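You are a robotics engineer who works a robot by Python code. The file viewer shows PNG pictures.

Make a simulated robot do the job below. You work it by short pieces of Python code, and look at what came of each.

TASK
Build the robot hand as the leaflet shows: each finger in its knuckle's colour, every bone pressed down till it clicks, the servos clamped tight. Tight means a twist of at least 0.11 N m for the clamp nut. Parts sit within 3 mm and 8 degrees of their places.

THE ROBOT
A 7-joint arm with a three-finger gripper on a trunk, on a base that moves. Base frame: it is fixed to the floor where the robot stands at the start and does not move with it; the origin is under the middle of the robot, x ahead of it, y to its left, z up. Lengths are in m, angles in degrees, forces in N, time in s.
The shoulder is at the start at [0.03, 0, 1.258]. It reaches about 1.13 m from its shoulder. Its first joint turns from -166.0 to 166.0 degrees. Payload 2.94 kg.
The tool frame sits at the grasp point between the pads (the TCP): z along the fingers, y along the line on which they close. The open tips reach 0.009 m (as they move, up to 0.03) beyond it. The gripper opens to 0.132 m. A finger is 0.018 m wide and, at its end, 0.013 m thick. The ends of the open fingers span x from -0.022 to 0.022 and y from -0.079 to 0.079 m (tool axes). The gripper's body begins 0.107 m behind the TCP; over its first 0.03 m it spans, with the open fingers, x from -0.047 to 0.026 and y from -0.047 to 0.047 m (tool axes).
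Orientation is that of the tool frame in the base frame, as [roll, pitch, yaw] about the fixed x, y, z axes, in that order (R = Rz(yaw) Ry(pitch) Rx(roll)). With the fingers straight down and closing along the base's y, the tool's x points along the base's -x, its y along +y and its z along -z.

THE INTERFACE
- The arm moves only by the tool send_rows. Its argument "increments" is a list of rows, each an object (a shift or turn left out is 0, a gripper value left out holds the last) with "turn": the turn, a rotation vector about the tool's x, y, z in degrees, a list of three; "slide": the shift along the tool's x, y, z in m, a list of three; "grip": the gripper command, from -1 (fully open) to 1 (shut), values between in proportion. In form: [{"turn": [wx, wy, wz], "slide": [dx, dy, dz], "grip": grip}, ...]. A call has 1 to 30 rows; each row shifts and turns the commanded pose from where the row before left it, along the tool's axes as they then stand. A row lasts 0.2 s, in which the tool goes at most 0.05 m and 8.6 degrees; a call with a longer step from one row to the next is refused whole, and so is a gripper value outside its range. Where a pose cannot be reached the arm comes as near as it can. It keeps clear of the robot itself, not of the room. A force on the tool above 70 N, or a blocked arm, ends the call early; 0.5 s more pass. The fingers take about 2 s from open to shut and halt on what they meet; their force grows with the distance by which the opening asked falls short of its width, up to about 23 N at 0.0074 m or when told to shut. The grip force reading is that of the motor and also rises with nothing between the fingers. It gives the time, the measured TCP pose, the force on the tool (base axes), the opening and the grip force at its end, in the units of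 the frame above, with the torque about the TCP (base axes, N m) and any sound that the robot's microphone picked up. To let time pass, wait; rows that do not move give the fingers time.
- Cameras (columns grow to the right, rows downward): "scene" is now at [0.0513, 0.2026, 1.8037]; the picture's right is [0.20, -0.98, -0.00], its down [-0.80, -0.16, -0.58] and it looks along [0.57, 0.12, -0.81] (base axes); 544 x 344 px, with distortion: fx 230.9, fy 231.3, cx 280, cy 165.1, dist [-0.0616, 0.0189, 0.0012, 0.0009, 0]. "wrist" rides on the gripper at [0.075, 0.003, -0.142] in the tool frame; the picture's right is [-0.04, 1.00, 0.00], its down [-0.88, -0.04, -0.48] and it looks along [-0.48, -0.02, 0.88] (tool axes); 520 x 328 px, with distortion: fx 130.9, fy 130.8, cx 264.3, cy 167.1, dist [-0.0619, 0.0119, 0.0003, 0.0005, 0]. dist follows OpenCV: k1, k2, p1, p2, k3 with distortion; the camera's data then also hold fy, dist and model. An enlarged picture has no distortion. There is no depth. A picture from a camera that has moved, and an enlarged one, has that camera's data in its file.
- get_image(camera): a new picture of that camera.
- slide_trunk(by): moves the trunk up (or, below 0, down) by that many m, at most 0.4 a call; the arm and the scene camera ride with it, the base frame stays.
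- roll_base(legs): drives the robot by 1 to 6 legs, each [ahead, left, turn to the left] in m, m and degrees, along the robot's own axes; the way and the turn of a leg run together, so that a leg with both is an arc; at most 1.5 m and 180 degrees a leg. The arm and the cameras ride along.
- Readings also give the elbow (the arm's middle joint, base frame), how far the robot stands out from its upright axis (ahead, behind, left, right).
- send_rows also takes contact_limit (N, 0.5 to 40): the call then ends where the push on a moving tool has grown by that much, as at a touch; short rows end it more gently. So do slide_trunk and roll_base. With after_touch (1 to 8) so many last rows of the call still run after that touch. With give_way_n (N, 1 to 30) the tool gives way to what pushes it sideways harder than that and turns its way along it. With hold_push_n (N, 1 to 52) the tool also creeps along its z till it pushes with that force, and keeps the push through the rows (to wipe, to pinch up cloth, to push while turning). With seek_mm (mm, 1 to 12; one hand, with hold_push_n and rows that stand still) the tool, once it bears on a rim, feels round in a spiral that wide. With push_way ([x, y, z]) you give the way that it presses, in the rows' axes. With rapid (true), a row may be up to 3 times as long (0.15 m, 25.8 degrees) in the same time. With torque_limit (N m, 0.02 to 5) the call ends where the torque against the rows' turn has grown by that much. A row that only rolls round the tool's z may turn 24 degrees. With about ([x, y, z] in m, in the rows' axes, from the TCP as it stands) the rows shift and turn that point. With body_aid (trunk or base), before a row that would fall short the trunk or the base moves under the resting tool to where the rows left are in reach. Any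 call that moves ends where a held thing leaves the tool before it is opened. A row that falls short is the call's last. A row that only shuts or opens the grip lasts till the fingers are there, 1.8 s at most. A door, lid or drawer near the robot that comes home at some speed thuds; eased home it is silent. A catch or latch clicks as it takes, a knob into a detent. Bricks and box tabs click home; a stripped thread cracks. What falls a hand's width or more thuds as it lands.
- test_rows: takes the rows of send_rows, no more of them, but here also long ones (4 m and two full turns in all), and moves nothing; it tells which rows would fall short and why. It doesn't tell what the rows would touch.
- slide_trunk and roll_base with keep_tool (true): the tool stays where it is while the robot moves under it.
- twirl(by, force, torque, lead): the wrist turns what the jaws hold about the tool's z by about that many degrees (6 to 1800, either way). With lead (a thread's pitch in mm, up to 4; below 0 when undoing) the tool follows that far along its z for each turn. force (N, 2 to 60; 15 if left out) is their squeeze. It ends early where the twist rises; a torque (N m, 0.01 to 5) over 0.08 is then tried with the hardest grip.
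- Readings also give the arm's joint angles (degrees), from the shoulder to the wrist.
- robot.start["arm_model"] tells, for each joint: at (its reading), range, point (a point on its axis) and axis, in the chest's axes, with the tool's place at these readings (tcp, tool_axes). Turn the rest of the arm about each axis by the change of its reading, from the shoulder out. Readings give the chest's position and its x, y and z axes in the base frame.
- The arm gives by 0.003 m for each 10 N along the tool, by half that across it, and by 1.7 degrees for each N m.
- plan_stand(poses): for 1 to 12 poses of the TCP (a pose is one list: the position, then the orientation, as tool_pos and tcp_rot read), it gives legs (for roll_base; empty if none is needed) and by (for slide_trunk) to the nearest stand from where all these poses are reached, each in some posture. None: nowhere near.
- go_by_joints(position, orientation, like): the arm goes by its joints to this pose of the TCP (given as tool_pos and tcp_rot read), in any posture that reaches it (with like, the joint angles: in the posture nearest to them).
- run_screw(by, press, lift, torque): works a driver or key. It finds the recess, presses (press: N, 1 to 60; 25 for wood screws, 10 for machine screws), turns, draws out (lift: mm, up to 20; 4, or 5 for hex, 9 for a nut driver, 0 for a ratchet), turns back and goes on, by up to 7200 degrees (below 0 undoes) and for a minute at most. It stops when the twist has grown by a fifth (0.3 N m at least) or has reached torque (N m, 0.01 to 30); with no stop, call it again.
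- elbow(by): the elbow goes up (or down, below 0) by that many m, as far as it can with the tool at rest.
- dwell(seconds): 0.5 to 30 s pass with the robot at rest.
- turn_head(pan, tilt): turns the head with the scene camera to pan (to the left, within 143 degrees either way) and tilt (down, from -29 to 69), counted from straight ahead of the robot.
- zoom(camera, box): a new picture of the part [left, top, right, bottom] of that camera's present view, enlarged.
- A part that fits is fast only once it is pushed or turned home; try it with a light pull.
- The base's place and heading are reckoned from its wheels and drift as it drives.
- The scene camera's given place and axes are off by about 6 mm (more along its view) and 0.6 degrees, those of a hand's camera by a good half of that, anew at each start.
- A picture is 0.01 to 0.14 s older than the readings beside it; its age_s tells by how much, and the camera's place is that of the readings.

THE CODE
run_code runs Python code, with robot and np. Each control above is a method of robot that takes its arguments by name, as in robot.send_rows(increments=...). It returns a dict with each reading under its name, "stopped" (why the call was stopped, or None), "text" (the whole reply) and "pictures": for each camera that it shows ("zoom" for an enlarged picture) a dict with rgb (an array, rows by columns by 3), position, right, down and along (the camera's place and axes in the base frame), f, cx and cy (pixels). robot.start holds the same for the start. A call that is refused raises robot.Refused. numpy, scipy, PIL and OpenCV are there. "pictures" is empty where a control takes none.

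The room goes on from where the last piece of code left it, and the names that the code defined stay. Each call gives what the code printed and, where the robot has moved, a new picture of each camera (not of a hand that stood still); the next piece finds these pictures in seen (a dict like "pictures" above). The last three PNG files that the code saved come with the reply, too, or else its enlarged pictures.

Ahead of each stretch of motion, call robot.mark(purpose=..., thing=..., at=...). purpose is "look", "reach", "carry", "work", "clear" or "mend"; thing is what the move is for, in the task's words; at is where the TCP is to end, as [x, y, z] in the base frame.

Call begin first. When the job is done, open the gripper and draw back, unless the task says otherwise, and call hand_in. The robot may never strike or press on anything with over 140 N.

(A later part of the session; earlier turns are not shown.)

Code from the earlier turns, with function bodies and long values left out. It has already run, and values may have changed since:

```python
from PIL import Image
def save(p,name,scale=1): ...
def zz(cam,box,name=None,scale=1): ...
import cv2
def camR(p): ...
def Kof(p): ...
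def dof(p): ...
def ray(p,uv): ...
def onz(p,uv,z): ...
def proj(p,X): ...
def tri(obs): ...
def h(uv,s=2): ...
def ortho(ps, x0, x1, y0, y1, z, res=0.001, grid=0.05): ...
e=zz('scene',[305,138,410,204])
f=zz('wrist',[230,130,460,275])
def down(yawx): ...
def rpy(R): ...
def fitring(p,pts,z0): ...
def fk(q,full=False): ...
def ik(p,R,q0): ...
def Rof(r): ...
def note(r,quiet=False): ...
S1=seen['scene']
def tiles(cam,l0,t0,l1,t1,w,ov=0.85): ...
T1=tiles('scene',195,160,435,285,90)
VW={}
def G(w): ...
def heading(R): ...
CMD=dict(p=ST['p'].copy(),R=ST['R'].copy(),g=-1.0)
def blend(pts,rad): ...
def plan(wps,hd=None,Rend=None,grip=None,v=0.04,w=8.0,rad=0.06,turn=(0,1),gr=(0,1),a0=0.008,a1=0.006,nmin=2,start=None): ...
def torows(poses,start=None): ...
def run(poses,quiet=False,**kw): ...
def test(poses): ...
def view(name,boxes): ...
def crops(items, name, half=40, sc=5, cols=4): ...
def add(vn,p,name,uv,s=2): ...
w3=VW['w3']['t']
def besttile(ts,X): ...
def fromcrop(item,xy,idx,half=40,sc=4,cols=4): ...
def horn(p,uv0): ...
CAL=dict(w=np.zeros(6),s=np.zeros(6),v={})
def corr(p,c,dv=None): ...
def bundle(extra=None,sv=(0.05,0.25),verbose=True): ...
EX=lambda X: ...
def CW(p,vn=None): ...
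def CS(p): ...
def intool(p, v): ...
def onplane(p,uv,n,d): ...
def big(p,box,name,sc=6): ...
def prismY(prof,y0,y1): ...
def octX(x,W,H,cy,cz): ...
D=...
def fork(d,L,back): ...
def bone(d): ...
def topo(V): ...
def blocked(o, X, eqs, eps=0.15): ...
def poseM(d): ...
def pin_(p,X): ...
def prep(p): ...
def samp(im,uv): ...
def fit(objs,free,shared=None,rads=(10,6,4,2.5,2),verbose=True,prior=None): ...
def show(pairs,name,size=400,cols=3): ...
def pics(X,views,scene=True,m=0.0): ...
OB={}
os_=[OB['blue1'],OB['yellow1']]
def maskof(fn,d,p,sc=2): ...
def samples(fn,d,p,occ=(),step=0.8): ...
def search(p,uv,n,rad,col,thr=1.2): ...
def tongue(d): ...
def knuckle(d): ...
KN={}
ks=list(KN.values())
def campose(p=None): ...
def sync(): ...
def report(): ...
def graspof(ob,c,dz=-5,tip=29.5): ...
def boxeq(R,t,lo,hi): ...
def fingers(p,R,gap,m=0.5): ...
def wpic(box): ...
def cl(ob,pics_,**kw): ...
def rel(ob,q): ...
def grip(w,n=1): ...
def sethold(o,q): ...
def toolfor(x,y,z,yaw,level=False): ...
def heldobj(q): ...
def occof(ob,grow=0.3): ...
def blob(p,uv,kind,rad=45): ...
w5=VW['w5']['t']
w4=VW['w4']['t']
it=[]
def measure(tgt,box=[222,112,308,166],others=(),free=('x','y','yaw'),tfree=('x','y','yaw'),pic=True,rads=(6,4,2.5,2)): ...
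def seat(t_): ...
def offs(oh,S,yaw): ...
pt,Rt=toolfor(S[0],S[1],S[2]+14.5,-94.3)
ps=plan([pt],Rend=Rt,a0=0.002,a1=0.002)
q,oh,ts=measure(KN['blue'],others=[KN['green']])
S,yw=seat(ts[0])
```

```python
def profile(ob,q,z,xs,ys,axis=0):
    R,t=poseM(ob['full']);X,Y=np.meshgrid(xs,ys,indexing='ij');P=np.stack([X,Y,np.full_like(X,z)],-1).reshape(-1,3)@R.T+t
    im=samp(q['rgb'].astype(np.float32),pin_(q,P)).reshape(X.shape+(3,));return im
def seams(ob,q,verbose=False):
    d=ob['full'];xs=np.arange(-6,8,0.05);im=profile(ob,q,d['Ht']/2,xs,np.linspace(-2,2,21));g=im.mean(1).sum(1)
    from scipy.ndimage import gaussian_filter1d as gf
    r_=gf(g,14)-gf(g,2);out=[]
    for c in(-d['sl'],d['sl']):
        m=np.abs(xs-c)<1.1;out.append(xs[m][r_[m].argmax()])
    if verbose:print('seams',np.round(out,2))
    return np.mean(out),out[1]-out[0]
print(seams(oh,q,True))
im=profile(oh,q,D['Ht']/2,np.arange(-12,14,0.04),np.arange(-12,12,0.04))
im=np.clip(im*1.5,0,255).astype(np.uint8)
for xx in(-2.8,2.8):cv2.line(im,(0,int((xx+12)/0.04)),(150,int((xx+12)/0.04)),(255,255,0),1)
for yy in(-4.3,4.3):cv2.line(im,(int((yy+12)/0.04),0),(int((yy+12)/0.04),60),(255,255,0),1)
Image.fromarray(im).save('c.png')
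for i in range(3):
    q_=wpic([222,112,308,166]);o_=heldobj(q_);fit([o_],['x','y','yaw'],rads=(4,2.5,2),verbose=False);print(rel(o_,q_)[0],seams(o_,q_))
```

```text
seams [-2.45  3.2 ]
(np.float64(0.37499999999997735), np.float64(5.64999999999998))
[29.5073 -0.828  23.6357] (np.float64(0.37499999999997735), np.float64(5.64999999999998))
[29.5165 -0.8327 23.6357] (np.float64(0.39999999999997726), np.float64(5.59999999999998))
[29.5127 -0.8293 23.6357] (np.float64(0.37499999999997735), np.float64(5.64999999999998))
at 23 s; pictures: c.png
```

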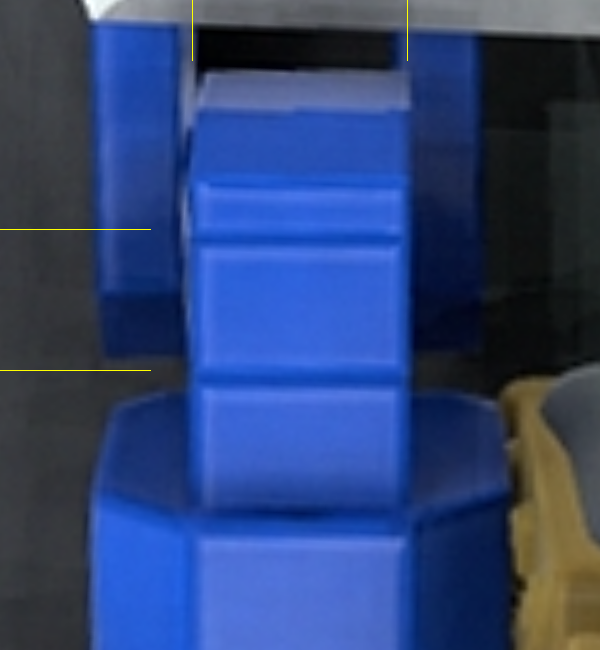

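```python
def fixseam(o,q):
    s_,w_=seams(o,q)
    if abs(w_-5.62)<0.45:
        R,t=poseM(o['full']);t=t+R[:,0]*s_
        for n,val in zip('xy',t):o['d'][n]=o['full'][n]=float(val)
    else: print('seams unclear',s_,w_)
def measure(tgt,box=[222,112,308,166],others=(),free=('x','y','yaw'),tfree=('x','y','yaw'),pic=True,rads=(6,4,2.5,2)):
    q=wpic(box);oh=heldobj(q);fit([oh],list(free),rads=(4,2.5,2),verbose=False)
    if 'Wt' in oh['full'] and oh.get('seam',True):fixseam(oh,q)
    sethold(oh,q)
    ts=[cl(t_,[q]) for t_ in [tgt]+list(others)]
    for t_ in ts:t_['occ']=occof(oh)+t_.get('occ',[])
    fit(ts,list(tfree),rads=rads,verbose=False)
    for a_,b_ in zip(ts,[tgt]+list(others)):print(' ',a_['name'],'seen - map',[round(a_['d'][n]-b_['d'][n],2) for n in('x','y','z','yaw')])
    if pic:show([([oh]+ts,q)],'c.png',size=800)
    return q,oh,ts
q,oh,ts=measure(KN['blue'],others=[KN['green']],pic=False);S,yw=seat(ts[0]);offs(oh,S,yw)
p1,Rt=toolfor(S[0],S[1],S[2]+15,-94.3);p2,_=toolfor(S[0],S[1],S[2]+0,-94.3);CMD.update(p=q['tp'],R=q['tR'])
ps=[(p1,Rt,CMD['g'])]+[(p1+(p2-p1)*k/10,Rt,CMD['g']) for k in range(1,11)]
robot.mark(purpose='work',thing='blue base bone',at=list(p2))
r=run(ps,contact_limit=6);report()
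q,oh,ts=measure(KN['green'],others=[KN['blue']],free=('x','y','yaw','pitch'));S,yw=seat(ts[1]);offs(oh,S,yw)
save(q,'z1.png',2)
```

```text
in tool [29.14 -0.83 23.64] ypr [-0.01  0.11  0.33]
  kblue seen - map [-0.52, 0.47, 0.0, 0.08]
  kgreen seen - map [-0.08, 0.56, 0.0, -0.03]
held - seat: along -0.89 lateral 0.96 up 15.85 yaw -0.64
clock: 26.3 | tool_pos: [0.478, 0.2046, 0.7914] | tcp_rot: [-180.0, -0.3, 85.7] | contact_force: [0.8, 1.7, -0.5] | torque: [0.06, 0.0, -0.02] | finger_gap: 0.0176 | grasp_force: 18.3 | joint angles: [-45.3, 23.8, 53.3, 98.6, 4.5, 3.9, 135.2] | joints allow a turn about the tool's z of: [190.0, -310.0] | chest position: [0.1757, -0.0747, 1.2576] | heard: snap | stopped in row 11: the force on the tool changed by as much as was asked; the commanded pose now lies on the row's line, as far along as the tool got
STOPPED stopped in row 11: the force on the tool changed by as much as was asked; the commanded pose now lies on the row's line, as far along as the tool got
cam-derived [481.5 203.9 791.9] hd 85.7 tilt [-0.11  0.21] | err [ 3.49 -0.71  0.5 ] [-0.09  0.13  0.  ]
in tool [29.41 -0.93 23.64] ypr [0.23 1.29 0.33]
  kgreen seen - map [0.83, 0.4, 0.0, 0.27]
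  kblue seen - map [0.61, 0.35, 0.0, -0.11]
held - seat: along -0.26 lateral -0.05 up 0.47 yaw 0.36
at 26 s; pictures: scene, wrist, c.png, z1.png
```

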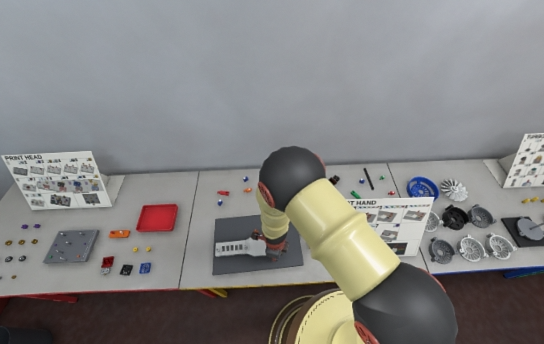

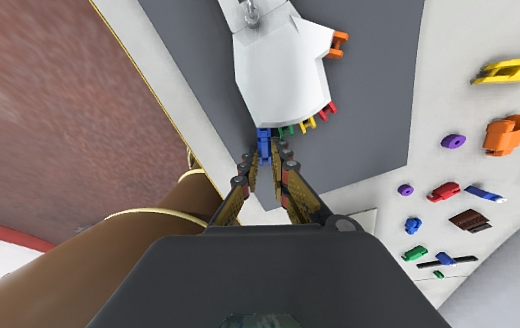

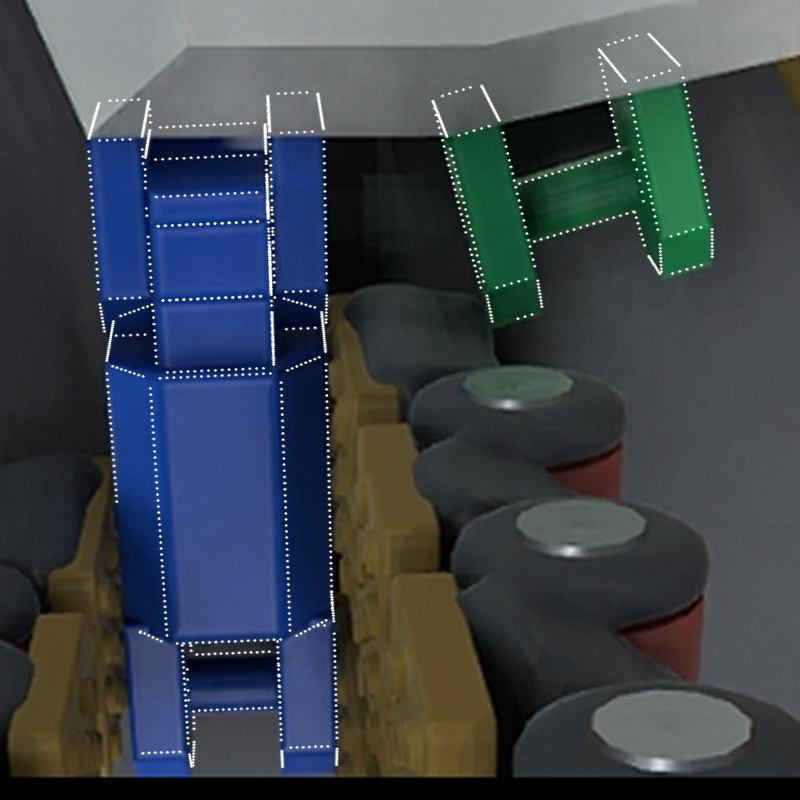

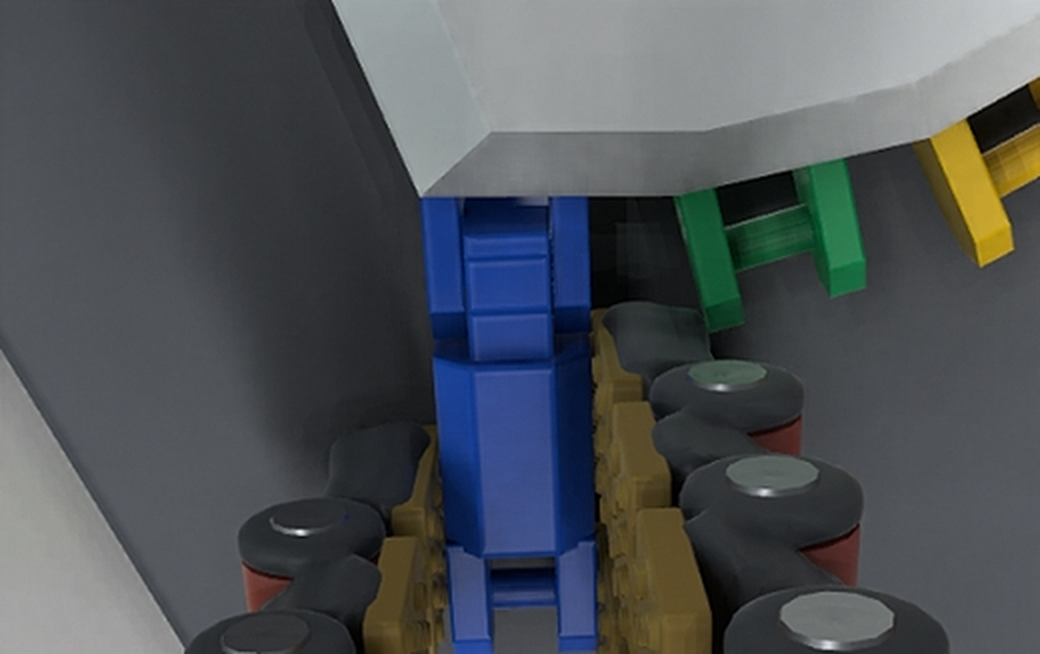

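```python
p0,R0=sync()
ps=[(p0+[0,0,0.0005*k],R0,CMD['g']) for k in range(1,6)]
robot.mark(purpose='work',thing='blue base bone (light pull)',at=list(ps[-1][0]))
r=run(ps,contact_limit=2.5);report()
q,oh,ts=measure(KN['green'],others=[KN['blue']],free=('x','y','yaw','pitch'));S,yw=seat(ts[1]);offs(oh,S,yw)
# meanwhile measure the green base bone from the scene pictures
b=besttile([CS(p) for p in T1],(0.85,-0.125,0.756));print(onz(b[1],b[2],0.756))
oo=ortho([CS(S1)]+[CS(p) for p in T1],0.75,1.06,-0.36,0.12,0.760,res=0.0004,grid=0.02);Image.fromarray(oo).save('o.png')
```

```text
clock: 27.5 | tool_pos: [0.478, 0.2046, 0.7914] | tcp_rot: [-180.0, -0.2, 85.7] | contact_force: [-0.9, 0.8, -1.8] | torque: [0.02, -0.04, -0.03] | finger_gap: 0.0176 | grasp_force: 18.2 | joint angles: [-45.4, 23.9, 53.2, 98.7, 4.0, 3.8, 135.7] | joints allow a turn about the tool's z of: [190.0, -310.0] | chest position: [0.1757, -0.0747, 1.2577] | stopped in row 4: the force on the tool changed by as much as was asked; the commanded pose now lies on the row's line, as far along as the tool got
STOPPED stopped in row 4: the force on the tool changed by as much as was asked; the commanded pose now lies on the row's line, as far along as the tool got
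cam-derived [481.4 204.  791.9] hd 85.72 tilt [-0.07  0.2 ] | err [ 3.41 -0.64  0.51] [-0.    0.08  0.02]
in tool [29.42 -0.92 23.64] ypr [0.23 1.32 0.33]
  kgreen seen - map [0.76, 0.45, 0.0, 0.29]
  kblue seen - map [0.55, 0.4, 0.0, 0.02]
held - seat: along -0.28 lateral -0.04 up 0.47 yaw 0.25
[ 0.85  -0.125  0.756]
at 28 s; pictures: scene, wrist, c.png, o.png
```

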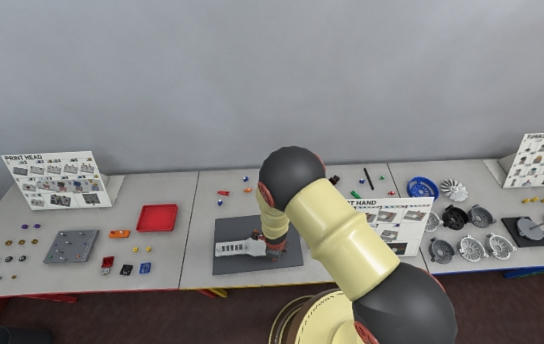

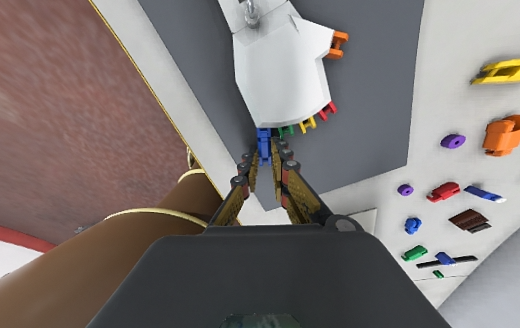

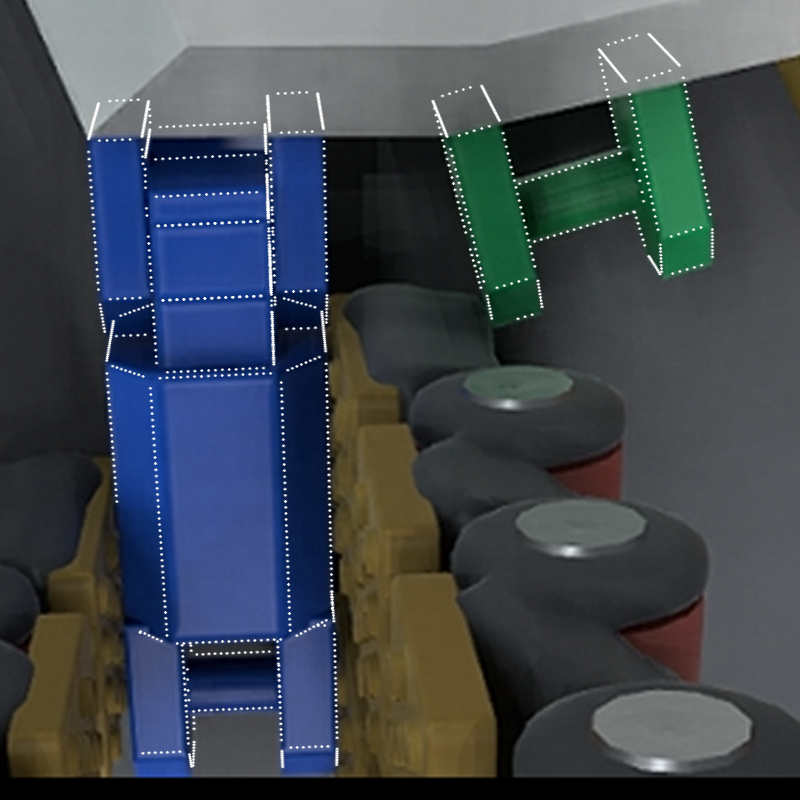

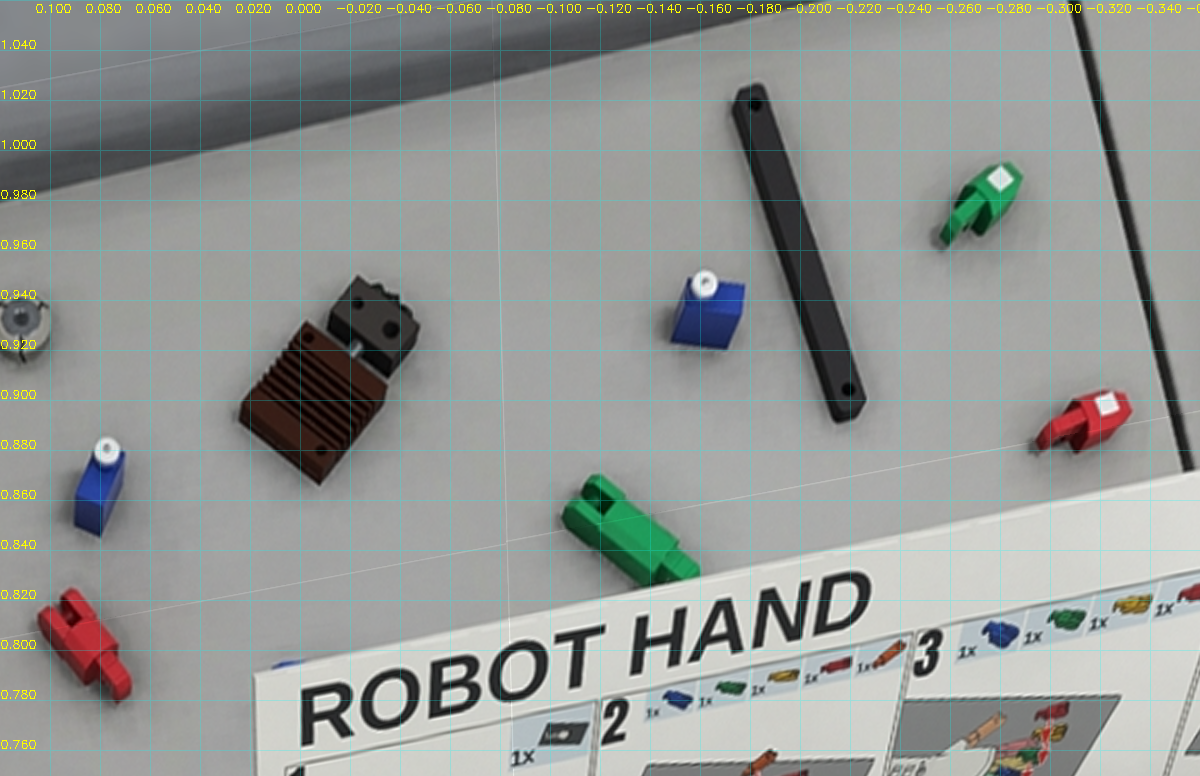

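```python
TLc=tri([(CS(e),h((428,296))),(CW(f),h((860,472)))]);print(TLc)
zt=TLc[0][2]
from_s1=lambda xy,z:(lambda o,P:o+(P-o)*(z-o[2])/(P[2]-o[2]))(CS(S1)['position'],np.array([xy[0],xy[1],0.76]))
TL=from_s1((0.791,0.018),zt);TR_=from_s1((0.871,-0.355),zt);print(TL,TR_)
u=(TR_-TL)/np.linalg.norm(TR_-TL);TR=TL+u*0.43;print(u,TR)
def leafclear(p,R,gap=0.03):
    # least distance of hand, camera and wrist from the leaflet sheet
    nrm=np.array([-u[1],u[0],0]);BL=np.array([0.503,0.011,0.747])
    a,b=np.meshgrid(np.linspace(0,1,40),np.linspace(0,1,25));S=BL+a.reshape(-1,1)*(TR-TL)+b.reshape(-1,1)*(TL-BL)
    L=(S-p)@R
    def box(lo,hi):return np.linalg.norm(np.maximum(np.maximum(np.array(lo)-L,L-np.array(hi)),0),axis=1).min()
    cyl=np.hypot(np.maximum(np.hypot(L[:,0],L[:,1])-0.065,0),np.maximum(L[:,2]+0.14,0)).min()
    return min(box((-.04,-gap/2-.025,-.107),(.045,gap/2+.025,.035)),box((-.05,-.06,-.2),(.035,.06,-.107)),box((0,-.035,-.19),(.105,.035,-.125)),cyl)
def clear(ps): 
    c=[leafclear(p,R,max(0.02,0.066*(1-g))) for p,R,g in ps];print('leaflet clearance %.3f at row %d of %d'%(min(c),np.argmin(c),len(c)));return min(c)
qg=wpic([375,225,445,269])
OB['green1']=dict(name='green1',fn=bone,col='green',d=dict(x=829,y=-150,z=756,yaw=50,L=46),pics=[qg]+pics((845,-130,756),[]))
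fit([OB['green1']],['x','y','yaw','L'],rads=(14,10,6,4,2.5,2))
show([(OB['green1'],p) for p in OB['green1']['pics']],'c.png',size=450)
pg,hg=graspof(OB['green1'],33);print(pg,hg,leafclear(pg,down(hg)))
zz('wrist',[440,170,520,220],'z1.png',2)
```

```text
(array([0.651 , 0.0428, 1.0137]), [np.float64(0.0010375741767281322), np.float64(0.0010375741767283144)])
[0.6523 0.0433 1.0137] [ 0.7126 -0.2378  1.0137]
[ 0.2097 -0.9778  0.    ] [ 0.7424 -0.3771  1.0137]
n 753 of 952 med 0.56 inl 0.85
green1 {'x': 830.89, 'y': -151.87, 'z': 756, 'yaw': 49.55, 'L': 46.41}
[ 0.8523 -0.1268  0.7805] 229.5473586116416 0.06950770074826301
at 28 s; pictures: c.png, z1.png
```

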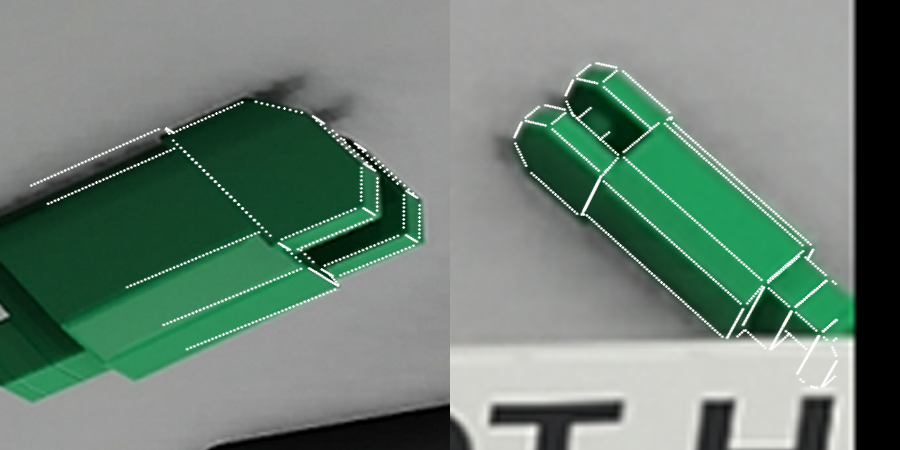

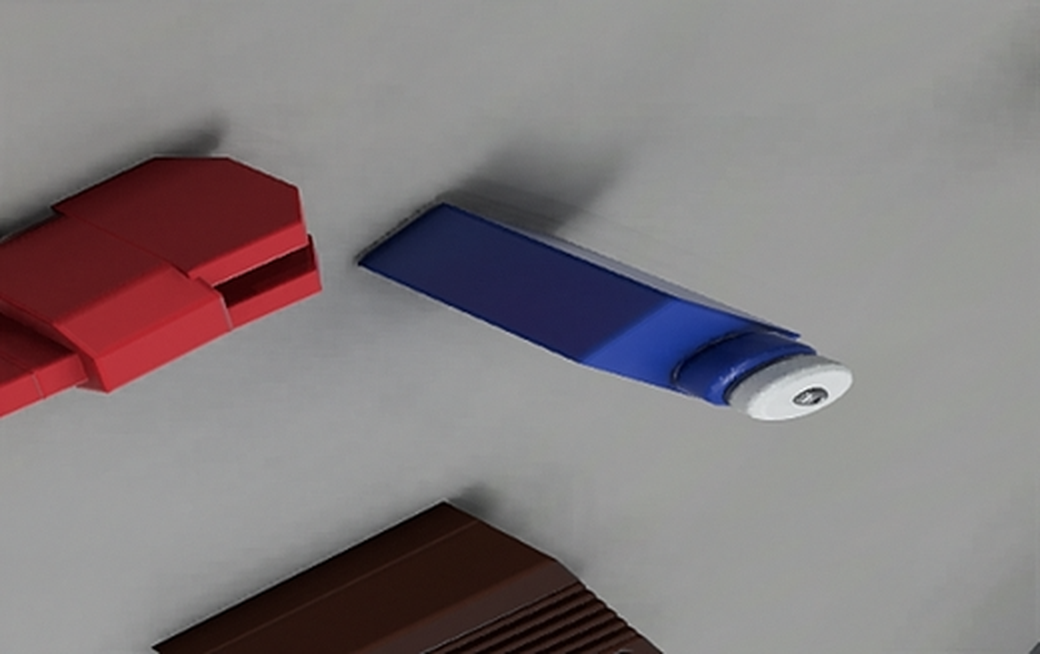

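```python
def release(thing,w=0.0205,up=0.03):
    p0,R0=sync();g=G(w)
    ps=[(p0,R0,g)]+plan([p0+[0,0,up]],Rend=R0,a0=0.004,a1=0.008,start=dict(p=p0,R=R0,g=g))
    robot.mark(purpose='clear',thing=thing,at=[float(x) for x in ps[-1][0]])
    return run(ps)
PL={}
PL['blue1']=cl(OB['blue1'],[],x=KN['blue']['d']['x'],y=KN['blue']['d']['y'],z=767.9,yaw=-94.3)
r=release('blue base bone')
q=wpic([222,100,308,154]);q['occ']=q['occ']
o=cl(PL['blue1'],[q]);o['occ']=occof(KN['blue']);kg=cl(KN['green'],[q]);fit([o,kg],['x','y','yaw'],rads=(6,4,2.5,2));o['d']['pitch']=0;fit([o],['x','y','yaw','pitch'],rads=(3,2.5,2));show([([o,kg],q)],'c.png',size=700)
p0,_=sync()
ph=pg+[0,0,0.06]
ps=plan([[p0[0]+0.01,p0[1],0.87],[0.83,0.20,0.88],[ph[0],ph[1]+0.02,0.88],ph],hd=hg,grip=G(0.032),turn=(0.05,0.8),gr=(0.15,0.6),rad=[0.04,0.16,0.05])
test(ps);clear(ps)
```

```text
clock: 29.1 | tool_pos: [0.4786, 0.204, 0.8212] | tcp_rot: [-180.0, -0.2, 85.7] | contact_force: [0.5, 0.0, 0.7] | torque: [-0.02, -0.01, 0.03] | finger_gap: 0.0203 | grasp_force: 0.1 | joint angles: [-45.3, 20.3, 51.5, 102.0, 2.4, 6.0, 137.2] | joints allow a turn about the tool's z of: [190.0, -310.0] | chest position: [0.1754, -0.0754, 1.2577]
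err mm [-2.8  0.  -0.7] deg [ 0.   -0.08 -0.02]
n 533 of 670 med 0.36 inl 0.86
blue1 {'x': 481.57, 'y': 233.98, 'z': 767.9, 'yaw': -94.2, 'L': 38.89}
kgreen {'x': 509.75, 'y': 233.02, 'z': 767.9, 'yaw': -79.85}
n 370 of 407 med 0.34 inl 0.88
blue1 {'x': 481.57, 'y': 233.97, 'z': 767.9, 'yaw': -94.2, 'L': 38.89, 'pitch': -0.42}
30 rows; ['every row is in reach']
leaflet clearance 0.055 at row 29 of 30
at 29 s; pictures: scene, wrist, c.png
```

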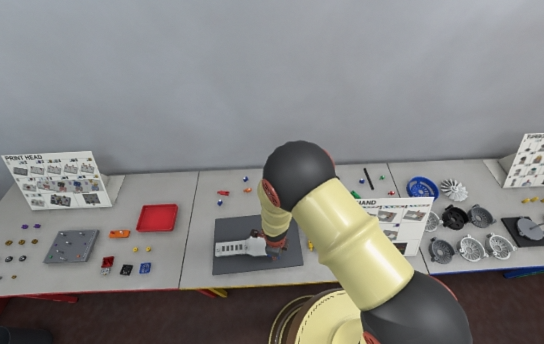

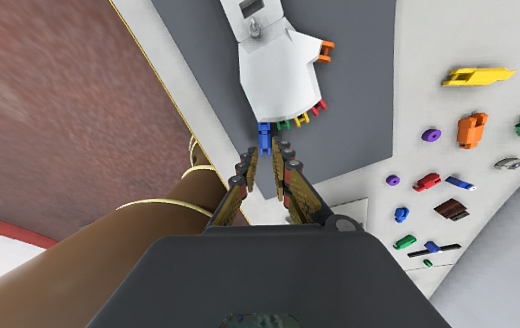

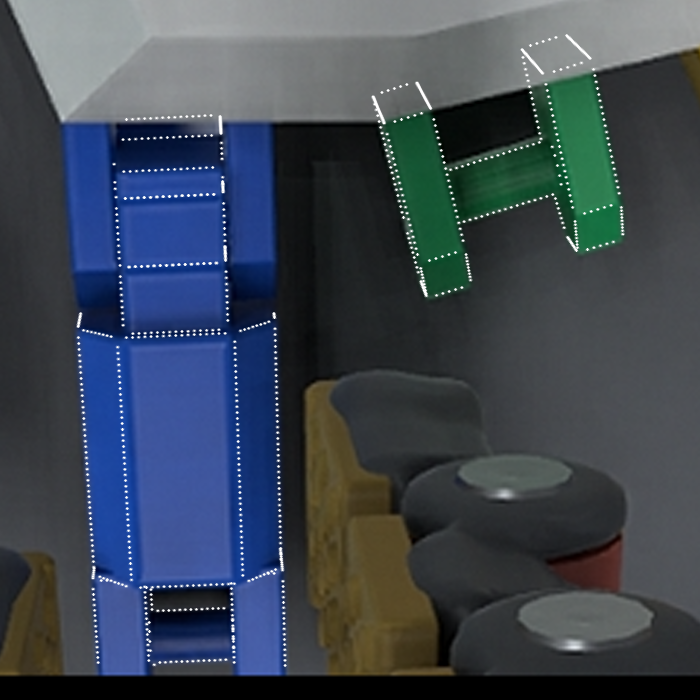

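```python
robot.mark(purpose='reach',thing='green base bone',at=list(ph))
r=run(ps);report()
def boxat(X,w=86,cam='wrist'):
    p=robot.get_image(camera=cam)['pictures'][cam];p=CW(p) if cam=='wrist' else CS(p)
    uv=proj(p,np.array(X)*0.001)[0];H,W=p['rgb'].shape[:2];hh=w*H/W
    l=float(np.clip(uv[0]-w/2,0,W-w));t=float(np.clip(uv[1]-hh/2,0,H-hh));return [l,t,l+w,t+hh]
def centre(ob):
    d={**ob.get('base',D),**ob['d']};R,t=poseM(d);V=np.vstack(ob['fn'](d));return R@((V.min(0)+V.max(0))/2)+t
def look(ob,free=('x','y','yaw'),w=86,rads=(14,10,6,4,2.5,2),pic=True):
    q=wpic(boxat(centre(ob),w));o=cl(ob,[q]);fit([o],list(free),rads=rads)
    if pic:show([(o,q)],'c.png',size=600)
    return o,q
o,q=look(OB['green1'],('x','y','yaw','L'));print(seams(o,q))
```

```text
clock: 36.1 | tool_pos: [0.8532, -0.1234, 0.8417] | tcp_rot: [-179.9, -0.2, -130.3] | contact_force: [0.6, 1.1, 0.6] | torque: [0.0, 0.0, 0.02] | finger_gap: 0.0321 | grasp_force: 0.1 | joint angles: [4.0, 43.0, 33.3, 69.6, -0.1, 33.6, -53.5] | joints allow a turn about the tool's z of: [220.0, -110.0] | chest position: [0.1795, -0.0774, 1.2563]
err mm [0.9 3.4 1.2] deg [-0.22  0.05  0.15]
cam-derived [ 853.7 -122.9  841.2] hd 229.6 tilt [ 0.09 -0.07] | err [1.37 3.82 0.67] [-0.07 -0.09  0.05]
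n 544 of 620 med 0.17 inl 0.94
green1 {'x': 830.91, 'y': -152.39, 'z': 756, 'yaw': 50.49, 'L': 45.71}
(np.float64(-0.07500000000002105), np.float64(5.54999999999998))
at 36 s; pictures: scene, wrist, c.png
```

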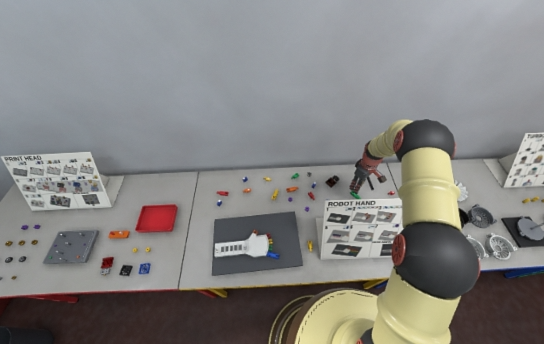

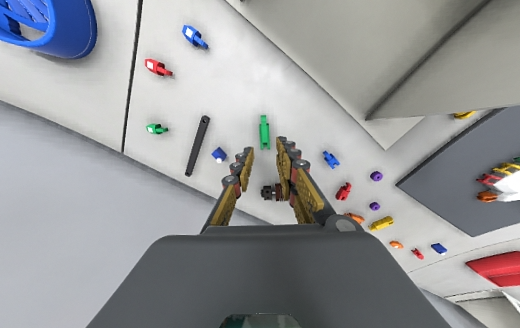

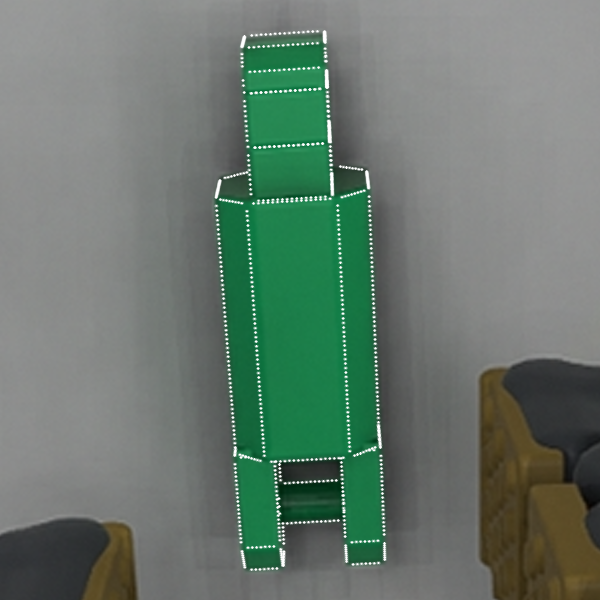

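```python
OB['green1']=o
v=view('w6',[[150,10,236,64],[120,42,206,96],[118,102,204,156],[165,108,265,182],[295,135,381,189],[330,165,416,219],[350,205,436,259]])
save(v['t'][0],'z1.png',2);save(v['t'][3],'z2.png',2)
def pick(ob,thing,c,dz=-5,w=0.0085,opening=0.03,box=[222,118,308,172],tip=29.3,hd=None):
    pg,hg=graspof(ob,c,dz,tip);p0,_=sync()
    if hg<30:hg+=360
    ps=plan([pg+[0,0,min(0.03,0.6*(p0[2]-pg[2]))],pg],hd=hg,grip=G(opening),turn=(0,0.6),gr=(0,0.5),a1=0.004)
    clear(ps)
    robot.mark(purpose='reach',thing=thing,at=[float(x) for x in pg])
    r=run(ps,quiet=True)
    if r['stopped']:return
    q=wpic(box);o=cl(ob,[q]);fit([o],['x','y','yaw'],rads=(10,6,4,2.5,2));tl,Rl=rel(o,q);print('before closing',tl.round(2))
    if abs(tl[1])>3.5 or abs(tl[0]-c)>2.5 or abs(tl[2]-(tip+dz))>2.5:
        print('NOT CLOSING');show([(o,q)],'c.png',size=600);return
    return close(o,w,box)
def close(o,w=0.0085,box=[222,118,308,172]):
    grip(w);q=wpic(box);o=cl(o,[q]);fit([o],['x','y','yaw'],rads=(14,10,6,4,2.5,2))
    if 'Wt' in o['full'] and o.get('seam',True):fixseam(o,q)
    sethold(o,q);show([(o,q)],'c.png',size=600);return o
o=pick(OB['green1'],'green base bone',33)
```

```text
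cam in tool [ 0.0741  0.0029 -0.1404] [ 0.1754 -0.2211  0.1493]
leaflet clearance 0.056 at row 1 of 7
err mm [-0.  -1.9 -0.4] deg [-0.13 -0.15  0.21]
n 437 of 545 med 0.3 inl 0.84
green1 {'x': 830.08, 'y': -152.5, 'z': 756, 'yaw': 50.49, 'L': 45.71}
before closing [32.53  0.9  24.97]
clock: 39.1 | tool_pos: [0.852, -0.1287, 0.7802] | tcp_rot: [-179.8, -0.1, -129.3] | contact_force: [-0.4, 0.5, -0.3] | mean force: [0.1, 0.2, -0.05] | torque: [0.01, -0.02, 0.01] | finger_gap: 0.0171 | grasp_force: 17.9 | joint angles: [4.4, 49.6, 33.9, 65.7, -0.1, 30.5, -55.0] | joints allow a turn about the tool's z of: [220.0, -110.0] | chest position: [0.1797, -0.0774, 1.2563]
n 391 of 520 med 0.31 inl 0.85
green1 {'x': 831.44, 'y': -153.55, 'z': 756, 'yaw': 50.81, 'L': 45.71}
in tool [32.49 -0.91 25.34] ypr [ 0.15 -0.03 -0.01]
at 39 s; pictures: scene, wrist, z1.png, z2.png, c.png
```

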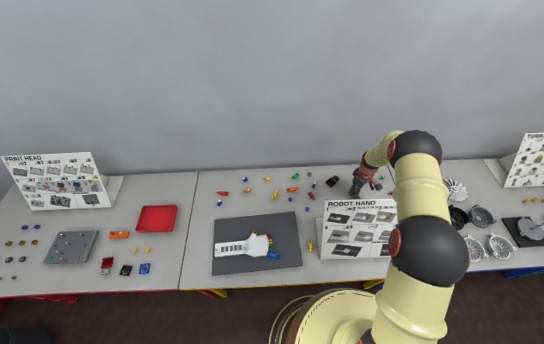

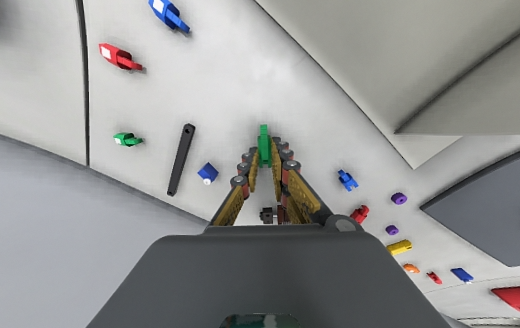

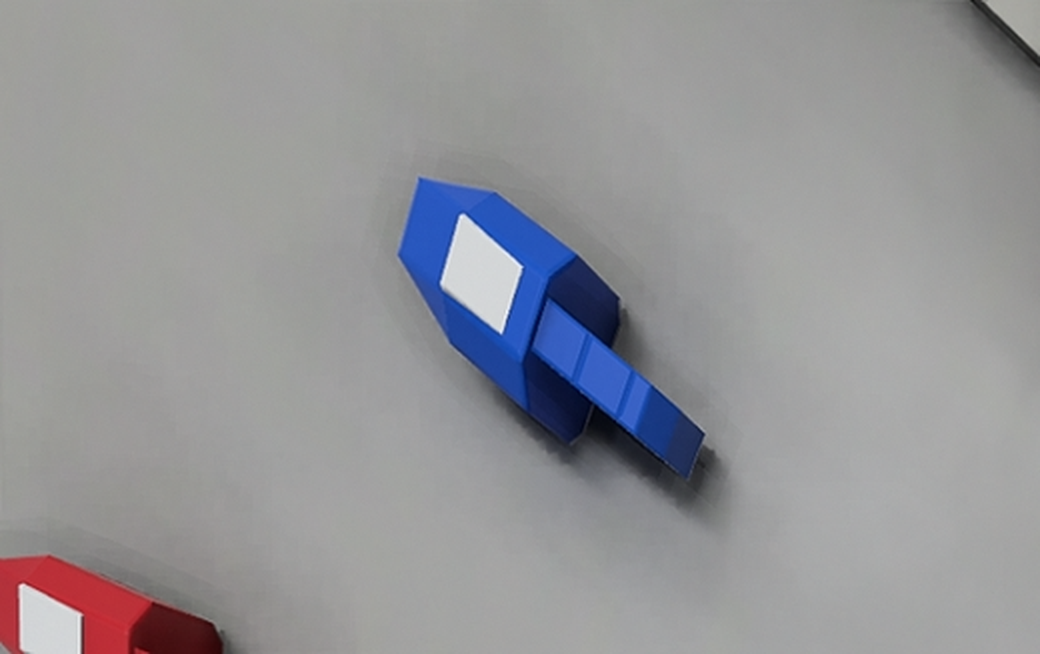

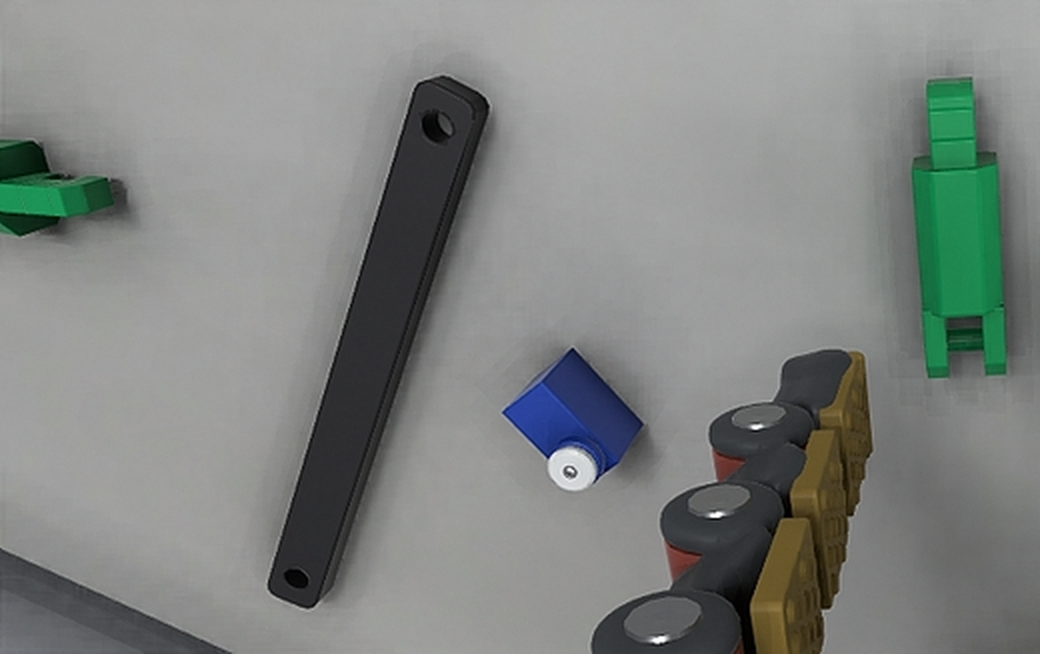

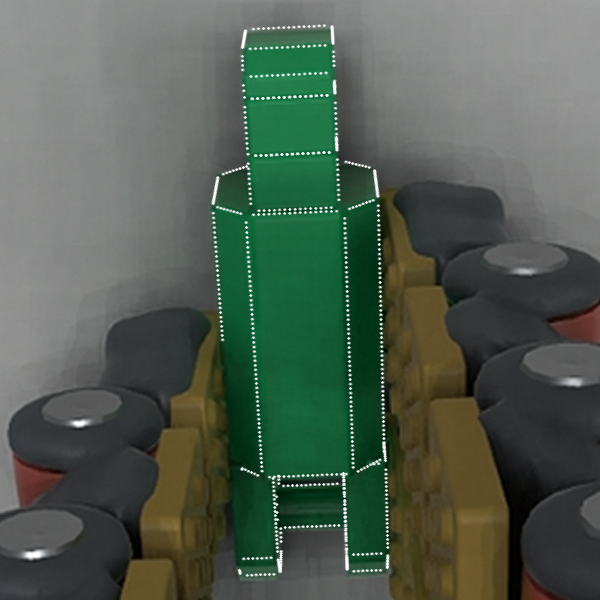

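```python
def carry(tgt,thing,via,up=18,turn=(0.1,0.85),rad=0.05,zt=0.86,settle=2,yaw=None):
    S,yw=seat(tgt);yw=yw if yaw is None else yaw
    pt,Rt=toolfor(S[0],S[1],S[2]+up,yw);p0,_=sync()
    ps=plan([[p0[0],p0[1],zt]]+list(via)+[[pt[0],pt[1],zt],pt],Rend=Rt,turn=turn,rad=rad,w=8.3,a1=0.004)
    ps+=[ps[-1]]*settle
    test(ps)
    if clear(ps)<0.025: print('too near');return
    robot.mark(purpose='carry',thing=thing,at=[float(x) for x in pt])
    r=run(ps);report();return r
r=carry(KN['green'],'green base bone',[[0.83,0.19,0.87]],rad=[0.05,0.16,0.05],turn=(0.2,0.88))
q,oh,ts=measure(KN['green'],others=[KN['yellow'],PL['blue1']]);S,yw=seat(ts[0]);offs(oh,S,yw)
```

```text
32 rows; ['every row is in reach']
leaflet clearance 0.055 at row 2 of 32
clock: 46.2 | tool_pos: [0.5146, 0.1996, 0.8107] | tcp_rot: [-179.9, 0.0, 100.2] | contact_force: [0.2, 0.6, 0.1] | mean force: [0.03, 0.08, -0.51] | torque: [0.02, 0.0, -0.01] | finger_gap: 0.0171 | grasp_force: 17.7 | joint angles: [-41.6, 23.4, 50.5, 98.1, 0.1, 7.7, 121.4] | joints allow a turn about the tool's z of: [50.0, -290.0] | chest position: [0.1766, -0.0747, 1.2574]
err mm [-1.7 -0.6 -0.5] deg [-0.02  0.1   0.42]
cam-derived [516.1 199.4 809.3] hd 100.13 tilt [-0.01 -0.17] | err [-0.25 -0.83 -1.97] [-0.17  0.01  0.34]
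in tool [32.18 -0.97 25.34] ypr [ 0.19 -0.03 -0.01]
  kgreen seen - map [-0.21, 0.5, 0.0, -0.11]
  kyellow seen - map [-0.51, 0.5, 0.0, 0.19]
  blue1 seen - map [-0.34, 0.92, 0.0, 0.07]
held - seat: along 1.69 lateral -0.53 up 15.94 yaw 0.50
at 46 s; pictures: scene, wrist, c.png
```

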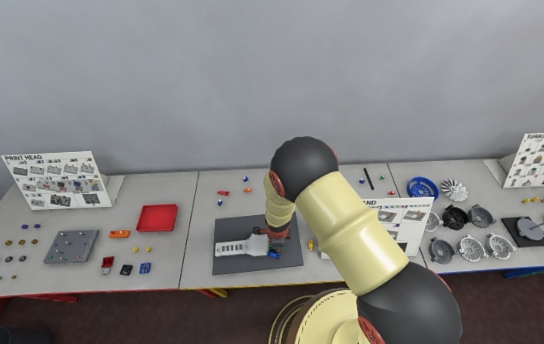

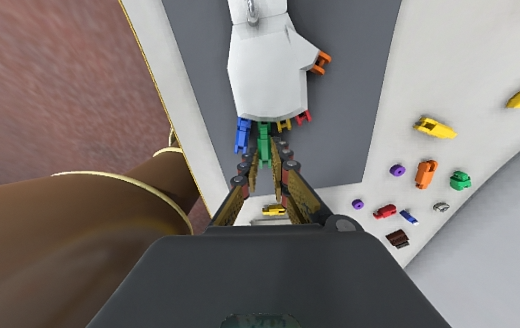

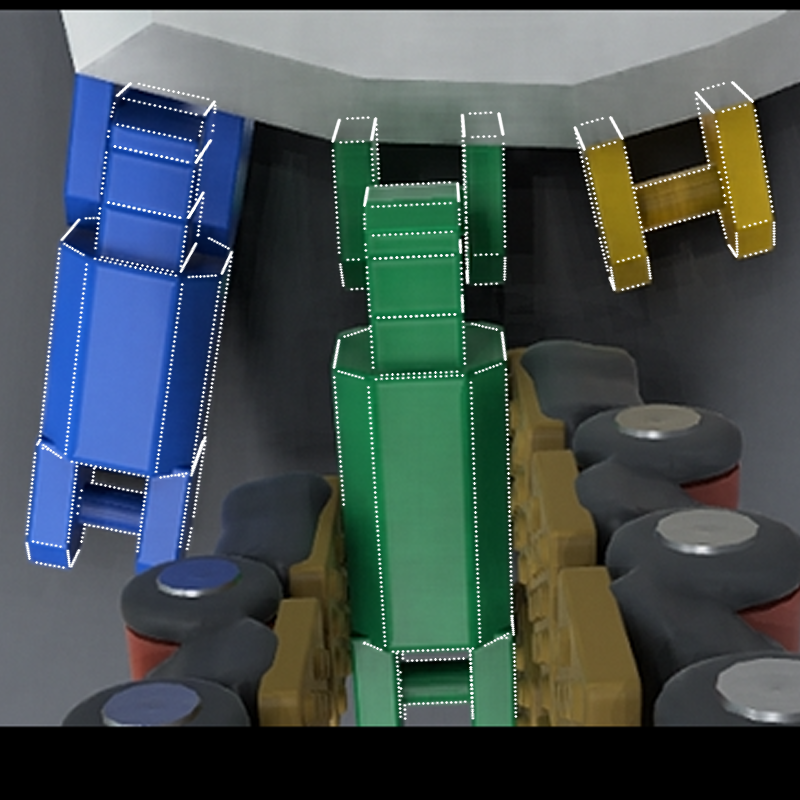

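```python
def insert(q,oh,S,yw,thing,end=-0.5,limit=14,step=1.6,top=None):
    up=oh['d']['z']-S[2];top=max(14.5,up-1.5) if top is None else top
    p1,Rt=toolfor(S[0],S[1],S[2]+min(top,up),yw);p2,_=toolfor(S[0],S[1],S[2]+end,yw);CMD.update(p=q['tp'].copy(),R=q['tR'].copy())
    n=int(np.ceil((p1[2]-p2[2])*1000/step))
    ps=[(p1,Rt,CMD['g'])]+[(p1+(p2-p1)*k/n,Rt,CMD['g']) for k in range(1,n+1)]
    robot.mark(purpose='work',thing=thing,at=[float(x) for x in p2])
    r=run(ps,contact_limit=limit);report();return r
r=insert(q,oh,S,-80.1,'green base bone')
q,oh,ts=measure(KN['green'],others=[KN['yellow'],PL['blue1']],free=('x','y','yaw','pitch'));S,yw=seat(ts[0]);offs(oh,S,yw)
```

```text
clock: 48.8 | tool_pos: [0.5141, 0.2006, 0.795] | tcp_rot: [179.9, -0.3, 99.3] | contact_force: [-1.2, -1.0, 0.1] | torque: [0.01, 0.01, 0.08] | finger_gap: 0.0171 | grasp_force: 17.9 | joint angles: [-41.6, 25.5, 51.3, 96.5, 2.2, 6.2, 120.1] | joints allow a turn about the tool's z of: [50.0, -290.0] | chest position: [0.1764, -0.0751, 1.2574]
err mm [-2.  -0.4  2.3] deg [ 0.31 -0.05 -0.41]
cam-derived [515.6 201.3 793.6] hd 99.34 tilt [0.02 0.3 ] | err [-0.51  0.3   0.83] [ 0.3  -0.02 -0.36]
in tool [32.21 -0.98 25.34] ypr [ 0.25  0.22 -0.01]
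  kgreen seen - map [-0.72, 0.88, 0.0, 0.11]
  kyellow seen - map [-0.96, 1.07, 0.0, 0.2]
  blue1 seen - map [-1.0, 1.3, 0.0, -0.03]
held - seat: along -0.08 lateral 0.22 up 0.50 yaw -0.45
at 49 s; pictures: scene, wrist, c.png
```

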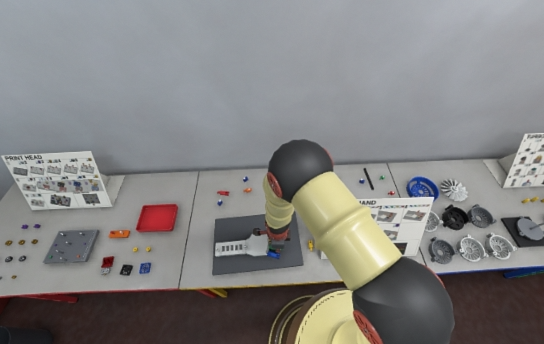

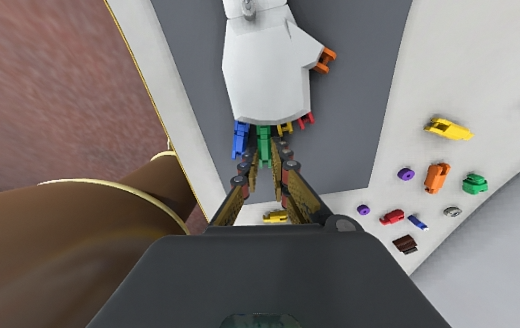

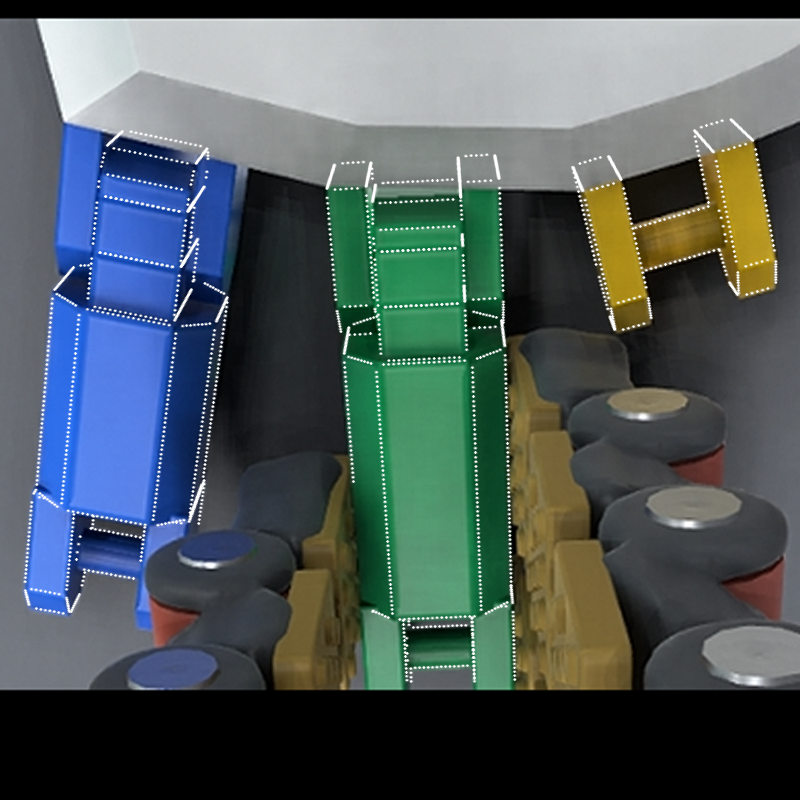

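```python
def press(thing,depth=4.0,limit=8,step=0.8):
    p0,R0=sync();n=int(round(depth/step))
    ps=[(p0-[0,0,step*0.001*k],R0,CMD['g']) for k in range(1,n+1)]
    robot.mark(purpose='work',thing=thing,at=[float(x) for x in ps[-1][0]])
    r=run(ps,contact_limit=limit);report();return r
r=press('green base bone',4.8,8)
q,oh,ts=measure(KN['green'],others=[KN['yellow'],PL['blue1']],free=('x','y','yaw','pitch'));S,yw=seat(ts[0]);offs(oh,S,yw)
```

```text
clock: 50.5 | tool_pos: [0.5154, 0.2008, 0.7928] | tcp_rot: [-179.9, -0.2, 99.4] | contact_force: [0.5, -2.9, -0.6] | torque: [-0.11, 0.02, 0.06] | finger_gap: 0.0171 | grasp_force: 17.8 | joint angles: [-41.7, 25.8, 51.2, 96.3, 1.2, 6.4, 121.0] | joints allow a turn about the tool's z of: [210.0, -290.0] | chest position: [0.1766, -0.0751, 1.2573] | heard: snap | stopped in row 6: the force on the tool changed by as much as was asked; the commanded pose now lies on the row's line, as far along as the tool got
STOPPED stopped in row 6: the force on the tool changed by as much as was asked; the commanded pose now lies on the row's line, as far along as the tool got
cam-derived [515.8 199.5 793. ] hd 99.46 tilt [-0.09 -0.  ] | err [ 0.44 -1.29  0.24] [-0.18 -0.04  0.06]
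in tool [32.22 -1.1  25.34] ypr [ 0.5   0.14 -0.01]
  kgreen seen - map [-0.36, -0.9, 0.0, -0.09]
  kyellow seen - map [-0.42, -0.73, 0.0, 0.61]
  blue1 seen - map [-0.82, -0.5, 0.0, 0.09]
held - seat: along 0.06 lateral -0.14 up -0.19 yaw 0.13
at 51 s; pictures: scene, wrist, c.png
```

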